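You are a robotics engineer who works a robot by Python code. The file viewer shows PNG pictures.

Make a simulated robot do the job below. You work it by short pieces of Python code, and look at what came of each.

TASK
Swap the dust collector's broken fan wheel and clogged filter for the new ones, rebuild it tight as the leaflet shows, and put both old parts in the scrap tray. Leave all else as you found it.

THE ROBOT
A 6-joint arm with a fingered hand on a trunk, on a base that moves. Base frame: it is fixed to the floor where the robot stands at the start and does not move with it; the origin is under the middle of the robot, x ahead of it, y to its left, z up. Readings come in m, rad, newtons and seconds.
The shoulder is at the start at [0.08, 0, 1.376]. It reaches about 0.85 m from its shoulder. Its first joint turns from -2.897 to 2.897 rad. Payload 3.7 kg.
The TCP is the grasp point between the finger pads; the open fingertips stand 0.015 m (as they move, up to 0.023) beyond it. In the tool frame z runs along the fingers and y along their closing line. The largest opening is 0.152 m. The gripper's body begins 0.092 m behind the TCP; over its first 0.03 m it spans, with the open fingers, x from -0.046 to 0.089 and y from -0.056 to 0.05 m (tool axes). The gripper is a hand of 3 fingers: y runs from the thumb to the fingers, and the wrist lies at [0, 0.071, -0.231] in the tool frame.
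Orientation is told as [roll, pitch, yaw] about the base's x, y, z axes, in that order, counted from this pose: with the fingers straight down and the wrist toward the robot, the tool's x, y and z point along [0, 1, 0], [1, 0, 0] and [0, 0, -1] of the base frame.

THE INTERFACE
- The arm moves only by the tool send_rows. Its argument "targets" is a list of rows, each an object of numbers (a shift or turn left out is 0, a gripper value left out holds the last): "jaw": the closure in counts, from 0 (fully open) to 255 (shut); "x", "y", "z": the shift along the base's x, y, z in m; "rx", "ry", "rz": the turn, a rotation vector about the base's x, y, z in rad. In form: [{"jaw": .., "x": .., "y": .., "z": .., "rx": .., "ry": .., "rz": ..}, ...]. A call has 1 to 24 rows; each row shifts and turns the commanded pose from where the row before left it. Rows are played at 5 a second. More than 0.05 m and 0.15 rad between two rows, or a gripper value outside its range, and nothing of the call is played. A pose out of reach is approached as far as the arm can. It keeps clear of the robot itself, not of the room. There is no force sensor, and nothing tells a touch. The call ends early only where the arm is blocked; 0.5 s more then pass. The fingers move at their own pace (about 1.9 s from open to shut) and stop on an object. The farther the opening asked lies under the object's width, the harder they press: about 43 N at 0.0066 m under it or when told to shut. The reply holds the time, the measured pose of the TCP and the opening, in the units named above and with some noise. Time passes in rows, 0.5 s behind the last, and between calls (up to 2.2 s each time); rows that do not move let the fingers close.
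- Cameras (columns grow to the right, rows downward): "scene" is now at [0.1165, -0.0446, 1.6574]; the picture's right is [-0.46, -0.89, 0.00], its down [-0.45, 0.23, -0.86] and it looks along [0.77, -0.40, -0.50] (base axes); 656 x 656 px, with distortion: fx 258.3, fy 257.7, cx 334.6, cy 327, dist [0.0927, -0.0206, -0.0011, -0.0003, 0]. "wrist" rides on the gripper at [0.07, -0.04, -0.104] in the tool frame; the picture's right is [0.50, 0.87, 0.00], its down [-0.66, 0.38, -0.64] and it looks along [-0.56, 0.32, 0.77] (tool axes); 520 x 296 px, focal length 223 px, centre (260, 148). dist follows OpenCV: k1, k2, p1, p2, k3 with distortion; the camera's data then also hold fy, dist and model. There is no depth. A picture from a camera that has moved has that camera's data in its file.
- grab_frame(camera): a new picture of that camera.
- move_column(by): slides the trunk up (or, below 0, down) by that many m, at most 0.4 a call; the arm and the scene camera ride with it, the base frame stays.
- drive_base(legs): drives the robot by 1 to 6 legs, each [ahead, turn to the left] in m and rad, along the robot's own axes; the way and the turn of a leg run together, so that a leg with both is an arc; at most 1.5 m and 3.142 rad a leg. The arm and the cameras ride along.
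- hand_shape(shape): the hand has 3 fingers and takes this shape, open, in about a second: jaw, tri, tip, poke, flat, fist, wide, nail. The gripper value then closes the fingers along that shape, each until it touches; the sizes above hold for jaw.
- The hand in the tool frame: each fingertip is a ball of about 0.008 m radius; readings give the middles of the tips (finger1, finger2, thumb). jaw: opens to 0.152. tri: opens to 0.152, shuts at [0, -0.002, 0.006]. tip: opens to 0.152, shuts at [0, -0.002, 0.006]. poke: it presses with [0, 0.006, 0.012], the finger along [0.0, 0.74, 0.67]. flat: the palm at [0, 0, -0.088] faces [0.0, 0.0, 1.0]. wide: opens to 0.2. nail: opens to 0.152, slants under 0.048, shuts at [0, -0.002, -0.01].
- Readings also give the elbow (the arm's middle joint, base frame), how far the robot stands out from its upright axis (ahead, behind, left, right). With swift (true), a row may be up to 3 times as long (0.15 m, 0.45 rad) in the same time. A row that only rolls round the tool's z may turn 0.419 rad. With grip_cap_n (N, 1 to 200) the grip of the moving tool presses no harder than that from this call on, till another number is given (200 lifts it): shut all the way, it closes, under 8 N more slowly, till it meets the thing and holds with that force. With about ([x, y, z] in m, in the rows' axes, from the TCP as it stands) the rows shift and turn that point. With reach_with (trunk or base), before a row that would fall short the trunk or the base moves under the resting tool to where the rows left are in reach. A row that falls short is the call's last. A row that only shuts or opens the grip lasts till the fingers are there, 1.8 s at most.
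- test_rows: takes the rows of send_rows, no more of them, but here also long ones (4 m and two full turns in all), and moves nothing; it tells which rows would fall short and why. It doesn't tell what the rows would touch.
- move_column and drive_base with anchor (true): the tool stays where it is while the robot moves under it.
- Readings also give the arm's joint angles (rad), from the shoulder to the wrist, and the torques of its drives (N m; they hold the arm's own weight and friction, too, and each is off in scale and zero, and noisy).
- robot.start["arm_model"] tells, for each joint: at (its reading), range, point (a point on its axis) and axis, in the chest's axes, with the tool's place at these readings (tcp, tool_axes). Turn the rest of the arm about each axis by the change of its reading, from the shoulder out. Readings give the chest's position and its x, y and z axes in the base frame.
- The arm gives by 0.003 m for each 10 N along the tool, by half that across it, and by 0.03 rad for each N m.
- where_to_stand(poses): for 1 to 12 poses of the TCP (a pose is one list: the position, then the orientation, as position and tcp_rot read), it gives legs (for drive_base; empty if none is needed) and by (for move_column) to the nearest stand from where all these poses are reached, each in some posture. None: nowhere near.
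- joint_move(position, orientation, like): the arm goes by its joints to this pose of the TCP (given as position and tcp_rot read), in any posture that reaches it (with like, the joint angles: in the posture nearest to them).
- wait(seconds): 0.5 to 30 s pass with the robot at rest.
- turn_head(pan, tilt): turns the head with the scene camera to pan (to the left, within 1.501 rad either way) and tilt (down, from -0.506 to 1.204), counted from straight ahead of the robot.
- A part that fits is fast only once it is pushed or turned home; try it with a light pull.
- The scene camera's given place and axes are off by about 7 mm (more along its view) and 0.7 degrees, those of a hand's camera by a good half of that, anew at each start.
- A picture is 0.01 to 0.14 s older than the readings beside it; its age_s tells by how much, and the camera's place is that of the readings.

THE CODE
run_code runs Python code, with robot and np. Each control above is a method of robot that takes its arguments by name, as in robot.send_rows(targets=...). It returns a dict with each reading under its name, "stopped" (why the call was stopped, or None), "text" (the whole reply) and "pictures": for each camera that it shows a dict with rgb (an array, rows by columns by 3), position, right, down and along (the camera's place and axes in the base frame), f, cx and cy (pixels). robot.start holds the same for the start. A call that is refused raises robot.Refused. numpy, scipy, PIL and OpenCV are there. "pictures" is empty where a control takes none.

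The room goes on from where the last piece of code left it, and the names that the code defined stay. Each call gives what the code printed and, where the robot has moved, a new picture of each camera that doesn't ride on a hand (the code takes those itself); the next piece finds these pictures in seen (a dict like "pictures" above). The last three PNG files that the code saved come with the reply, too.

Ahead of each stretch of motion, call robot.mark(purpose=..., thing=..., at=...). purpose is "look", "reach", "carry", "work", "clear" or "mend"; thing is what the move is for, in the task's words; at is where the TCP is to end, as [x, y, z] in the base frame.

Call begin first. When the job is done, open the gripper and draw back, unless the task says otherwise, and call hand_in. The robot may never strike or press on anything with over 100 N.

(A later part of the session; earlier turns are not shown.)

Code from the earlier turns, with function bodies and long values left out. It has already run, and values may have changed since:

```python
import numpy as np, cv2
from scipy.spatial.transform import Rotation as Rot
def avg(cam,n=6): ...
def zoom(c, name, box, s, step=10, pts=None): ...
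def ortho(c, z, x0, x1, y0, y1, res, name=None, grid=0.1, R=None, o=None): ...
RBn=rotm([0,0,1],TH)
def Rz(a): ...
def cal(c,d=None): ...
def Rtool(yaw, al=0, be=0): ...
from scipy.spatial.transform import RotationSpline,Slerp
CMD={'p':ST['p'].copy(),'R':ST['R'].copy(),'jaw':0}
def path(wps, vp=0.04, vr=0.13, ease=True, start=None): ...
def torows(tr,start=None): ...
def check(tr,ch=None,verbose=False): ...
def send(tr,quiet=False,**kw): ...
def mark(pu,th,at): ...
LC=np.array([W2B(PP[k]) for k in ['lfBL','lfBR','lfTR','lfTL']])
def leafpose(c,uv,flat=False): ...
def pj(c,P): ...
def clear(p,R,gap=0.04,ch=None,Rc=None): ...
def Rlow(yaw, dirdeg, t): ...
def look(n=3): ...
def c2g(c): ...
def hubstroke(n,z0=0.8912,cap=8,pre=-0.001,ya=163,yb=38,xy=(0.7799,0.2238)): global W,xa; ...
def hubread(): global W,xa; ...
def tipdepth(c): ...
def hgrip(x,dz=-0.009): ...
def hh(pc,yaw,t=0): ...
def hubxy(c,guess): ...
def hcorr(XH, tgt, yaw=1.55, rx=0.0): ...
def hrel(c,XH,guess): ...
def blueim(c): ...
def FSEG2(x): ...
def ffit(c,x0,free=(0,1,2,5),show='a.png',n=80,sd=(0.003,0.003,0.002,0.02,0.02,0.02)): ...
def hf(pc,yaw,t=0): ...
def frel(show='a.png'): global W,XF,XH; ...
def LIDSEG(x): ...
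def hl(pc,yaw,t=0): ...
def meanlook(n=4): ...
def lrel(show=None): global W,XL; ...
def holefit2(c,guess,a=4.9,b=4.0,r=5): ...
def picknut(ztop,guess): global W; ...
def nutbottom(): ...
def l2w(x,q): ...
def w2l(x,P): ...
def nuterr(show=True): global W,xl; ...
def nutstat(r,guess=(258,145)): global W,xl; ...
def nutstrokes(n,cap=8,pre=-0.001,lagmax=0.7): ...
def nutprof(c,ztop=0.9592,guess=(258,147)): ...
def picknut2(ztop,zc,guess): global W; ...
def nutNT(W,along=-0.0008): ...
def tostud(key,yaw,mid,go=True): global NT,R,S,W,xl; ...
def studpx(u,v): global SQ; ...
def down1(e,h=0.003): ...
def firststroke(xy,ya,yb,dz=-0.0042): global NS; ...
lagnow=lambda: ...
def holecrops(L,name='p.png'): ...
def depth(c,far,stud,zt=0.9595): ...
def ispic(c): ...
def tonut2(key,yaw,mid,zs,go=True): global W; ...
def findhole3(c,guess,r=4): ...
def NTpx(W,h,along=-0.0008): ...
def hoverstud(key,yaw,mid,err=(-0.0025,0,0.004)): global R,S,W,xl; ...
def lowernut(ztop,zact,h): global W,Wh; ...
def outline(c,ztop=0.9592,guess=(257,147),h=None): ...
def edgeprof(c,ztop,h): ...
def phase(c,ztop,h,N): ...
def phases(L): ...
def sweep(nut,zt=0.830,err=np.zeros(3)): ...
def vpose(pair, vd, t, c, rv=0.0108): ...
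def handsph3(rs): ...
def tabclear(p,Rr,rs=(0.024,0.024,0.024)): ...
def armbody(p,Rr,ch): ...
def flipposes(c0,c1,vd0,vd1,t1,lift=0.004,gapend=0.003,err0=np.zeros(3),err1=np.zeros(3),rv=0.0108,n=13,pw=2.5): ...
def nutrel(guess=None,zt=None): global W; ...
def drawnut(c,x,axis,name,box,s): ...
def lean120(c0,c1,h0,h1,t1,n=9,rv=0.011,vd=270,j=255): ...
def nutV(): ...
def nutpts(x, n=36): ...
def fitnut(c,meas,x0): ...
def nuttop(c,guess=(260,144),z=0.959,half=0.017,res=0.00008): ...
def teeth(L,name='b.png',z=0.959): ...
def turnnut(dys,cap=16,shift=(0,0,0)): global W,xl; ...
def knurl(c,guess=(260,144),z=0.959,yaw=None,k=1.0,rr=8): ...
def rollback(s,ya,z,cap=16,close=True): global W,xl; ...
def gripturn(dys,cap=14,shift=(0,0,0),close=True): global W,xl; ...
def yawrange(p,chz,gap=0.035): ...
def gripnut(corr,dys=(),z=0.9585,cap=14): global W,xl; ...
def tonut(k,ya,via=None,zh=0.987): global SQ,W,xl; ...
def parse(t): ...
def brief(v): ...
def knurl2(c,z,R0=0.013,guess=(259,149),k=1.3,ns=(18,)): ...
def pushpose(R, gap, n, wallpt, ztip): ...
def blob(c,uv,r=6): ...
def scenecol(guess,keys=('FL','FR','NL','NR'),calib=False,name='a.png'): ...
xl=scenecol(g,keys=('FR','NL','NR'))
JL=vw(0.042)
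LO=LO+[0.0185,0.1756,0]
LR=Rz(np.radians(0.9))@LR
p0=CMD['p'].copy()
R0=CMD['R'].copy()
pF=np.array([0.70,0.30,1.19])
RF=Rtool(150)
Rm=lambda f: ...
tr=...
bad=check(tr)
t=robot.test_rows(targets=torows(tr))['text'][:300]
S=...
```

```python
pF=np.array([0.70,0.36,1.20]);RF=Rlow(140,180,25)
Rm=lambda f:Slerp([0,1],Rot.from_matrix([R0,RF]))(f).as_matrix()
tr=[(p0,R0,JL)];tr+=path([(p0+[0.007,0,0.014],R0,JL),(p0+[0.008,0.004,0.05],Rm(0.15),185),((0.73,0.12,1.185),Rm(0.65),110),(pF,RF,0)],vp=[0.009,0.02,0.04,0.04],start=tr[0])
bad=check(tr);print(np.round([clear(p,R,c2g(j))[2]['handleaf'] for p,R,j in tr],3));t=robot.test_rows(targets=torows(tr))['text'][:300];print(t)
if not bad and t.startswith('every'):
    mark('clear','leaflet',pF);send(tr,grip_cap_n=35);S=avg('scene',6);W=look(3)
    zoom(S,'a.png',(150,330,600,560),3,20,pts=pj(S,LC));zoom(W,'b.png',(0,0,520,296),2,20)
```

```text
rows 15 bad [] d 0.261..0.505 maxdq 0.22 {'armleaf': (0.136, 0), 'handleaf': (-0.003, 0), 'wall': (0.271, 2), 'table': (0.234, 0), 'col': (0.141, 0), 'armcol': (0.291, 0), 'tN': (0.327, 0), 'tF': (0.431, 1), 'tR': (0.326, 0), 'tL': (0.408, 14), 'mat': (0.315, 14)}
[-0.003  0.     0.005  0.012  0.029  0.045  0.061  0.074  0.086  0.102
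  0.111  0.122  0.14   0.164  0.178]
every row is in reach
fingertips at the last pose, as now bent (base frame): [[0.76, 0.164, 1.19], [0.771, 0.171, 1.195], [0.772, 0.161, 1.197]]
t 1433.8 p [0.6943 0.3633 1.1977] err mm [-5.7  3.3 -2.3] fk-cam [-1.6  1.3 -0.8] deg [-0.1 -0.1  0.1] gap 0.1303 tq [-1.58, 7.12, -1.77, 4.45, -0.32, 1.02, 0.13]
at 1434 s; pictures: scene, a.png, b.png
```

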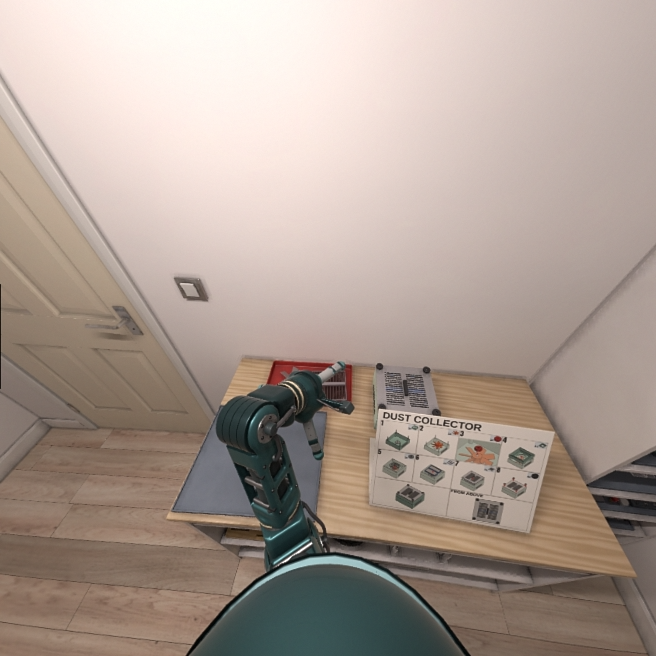

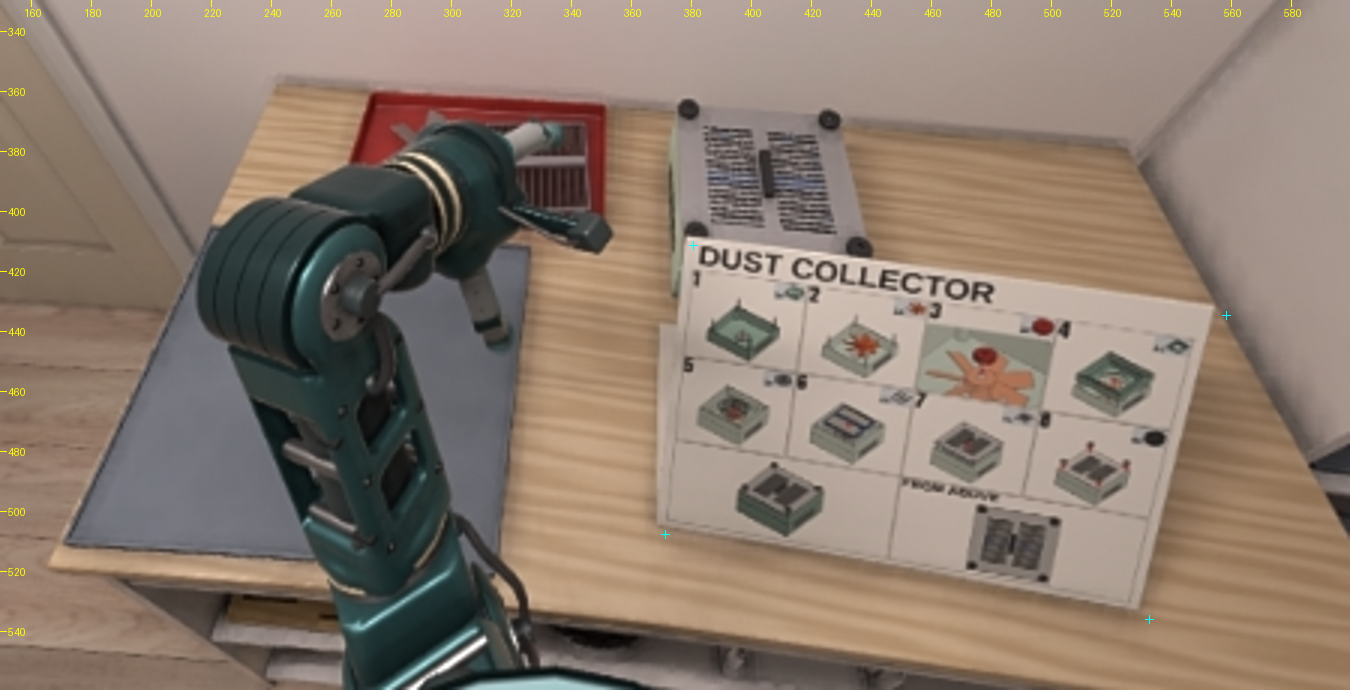

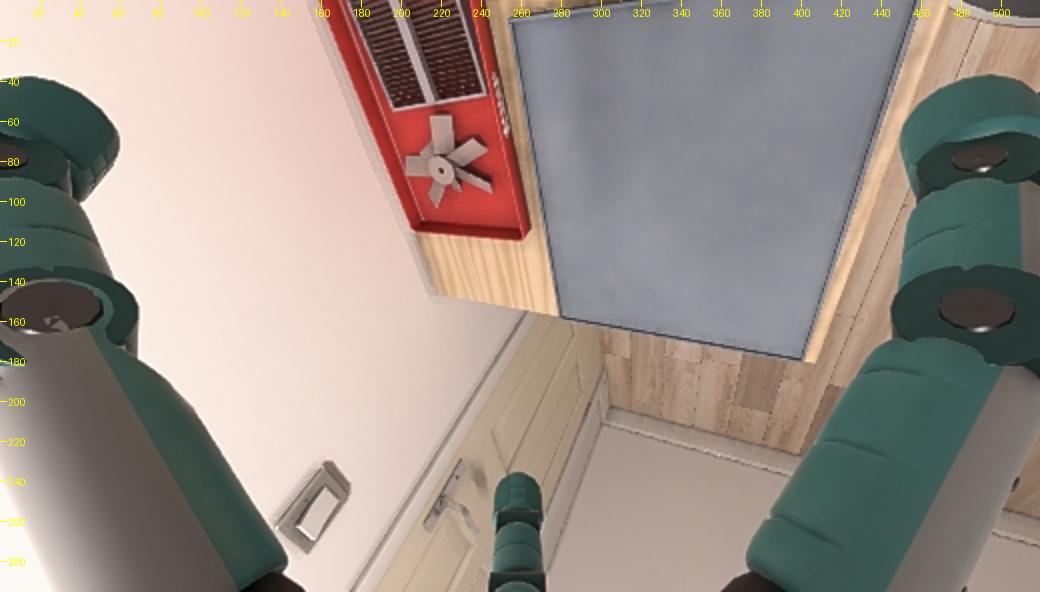

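```python
x=leafpose(S,[(368.5,504.5),(529.2,532.3),(554,431.8),(378,408.5)],flat=True)
xl=scenecol(xl,keys=('FR','FL'),name='p.png')
S0=robot.start['pictures']['scene']
A=ortho(cal(S0),0.835,0.5,1.14,-0.45,0.8,0.001,'a.png',grid=0.05,R=RBn,o=np.zeros(3));B=ortho(cal(S),0.835,0.5,1.14,-0.45,0.8,0.001,'b.png',grid=0.05,R=RBn,o=np.zeros(3))
```

```text
shift [0.0065 0.0064 0.    ] deg [-0.   0.  -0.1] [ 0.4 -0.  -0.6  0.2  0.  -0.   0.2  0.1]
[[ 0.603  0.191  0.833]
 [ 0.589 -0.228  0.833]
 [ 0.737 -0.23   1.095]
 [ 0.751  0.188  1.096]]
collector [0.922  0.0686] 0.4 res [[-0.0, 0.3], [0.0, -0.3]]
at 1434 s; pictures: p.png, a.png, b.png
```

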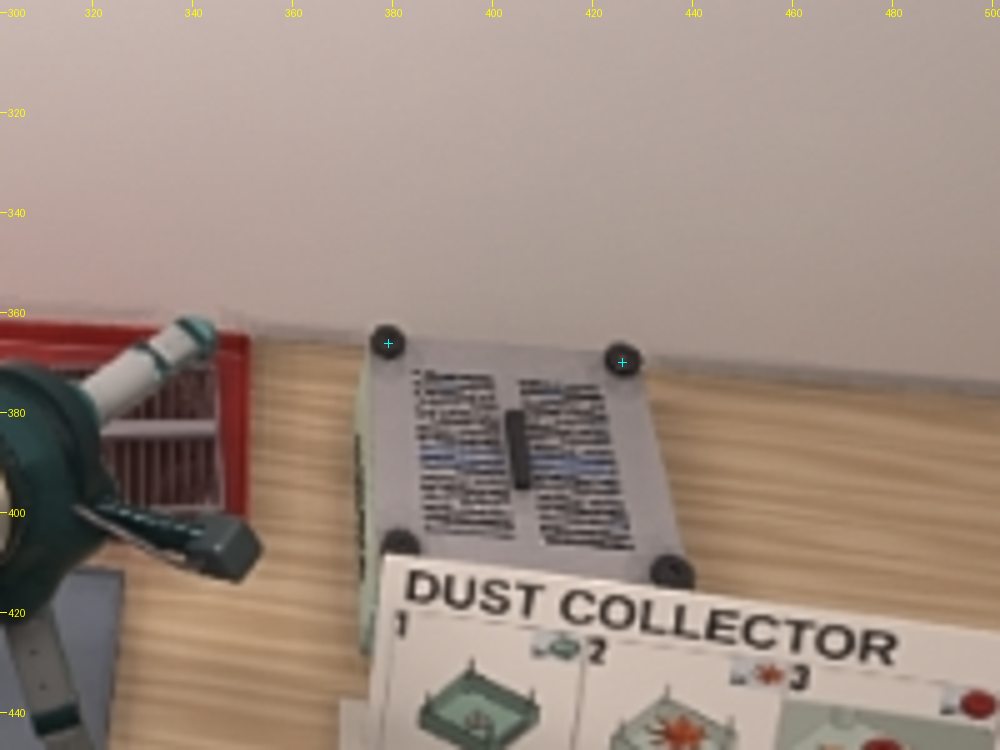

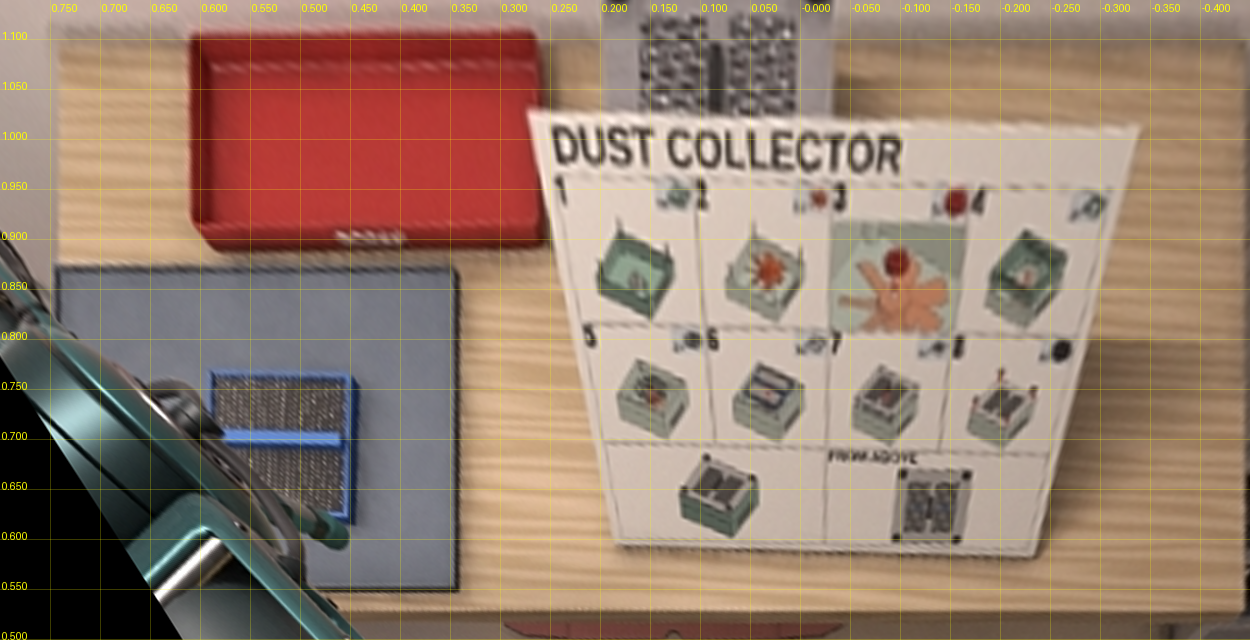

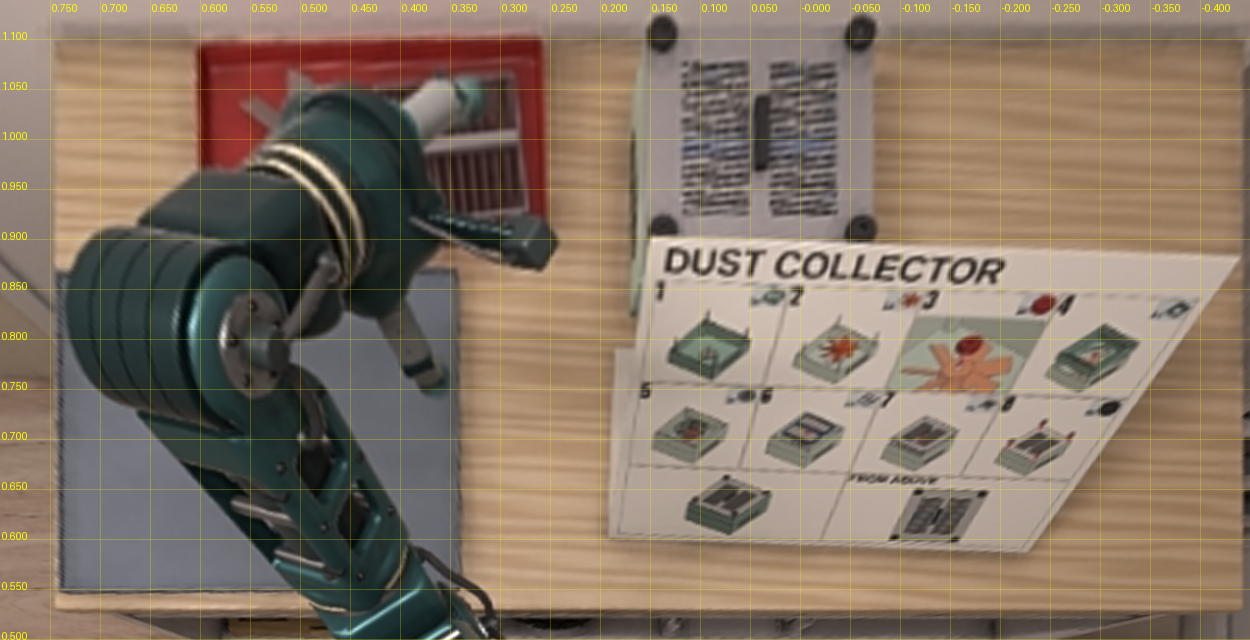

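```python
zoom(S0,'a.png',(0,250,656,656),2,40);zoom(S,'b.png',(0,330,656,656),2,40)
```

```text
at 1434 s; pictures: a.png, b.png
```

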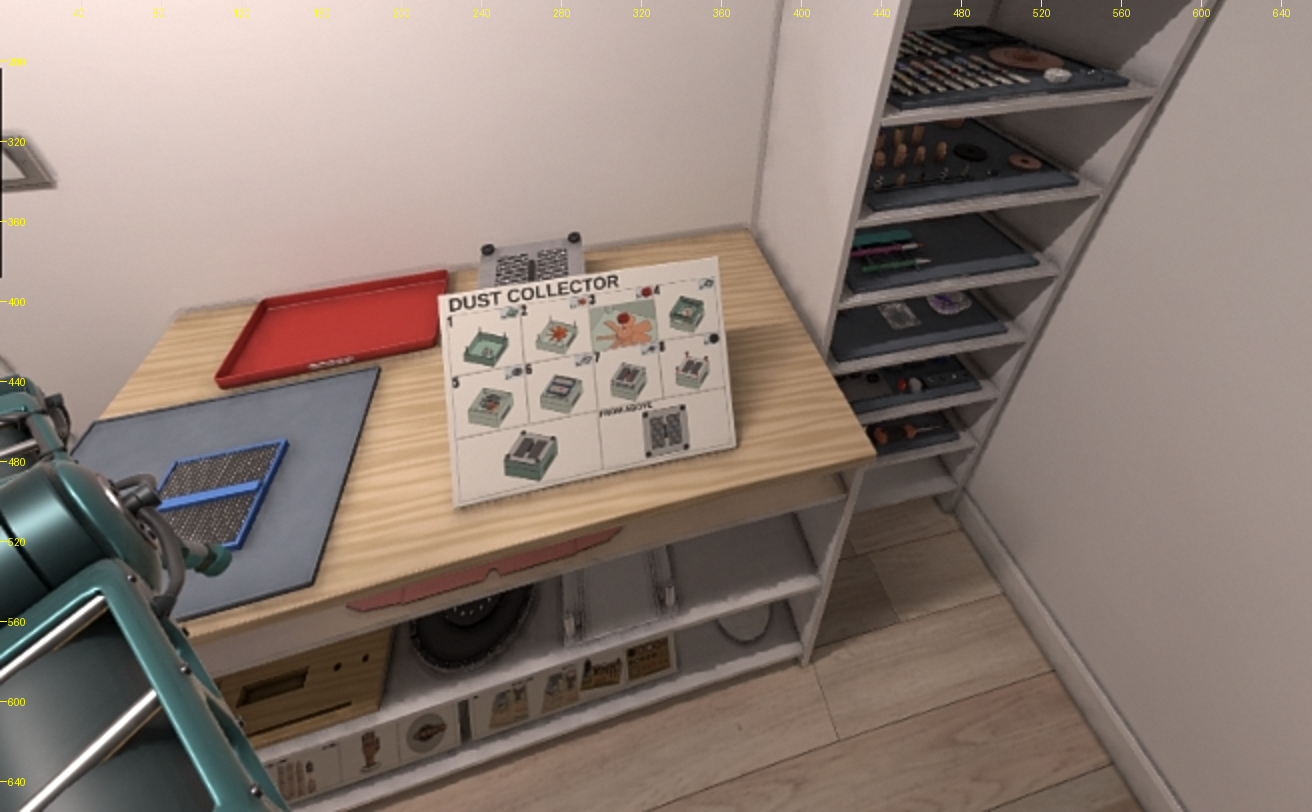

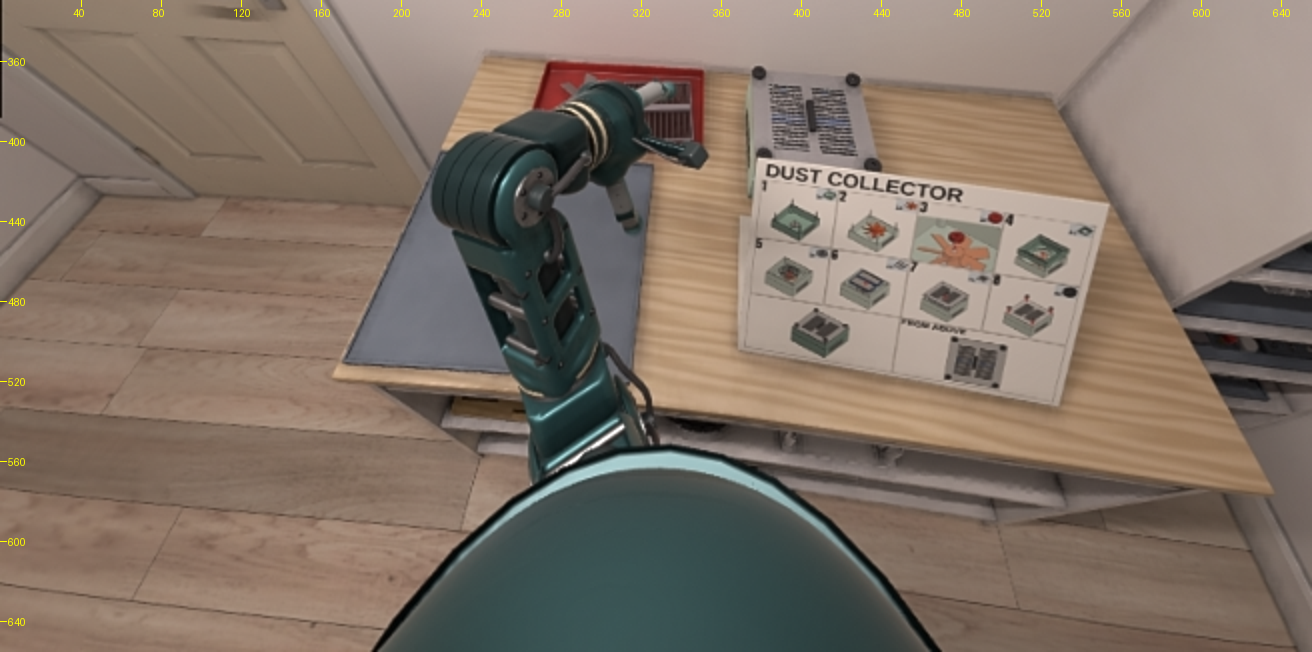

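Request:
hand_in()

```text
Handed in.
```

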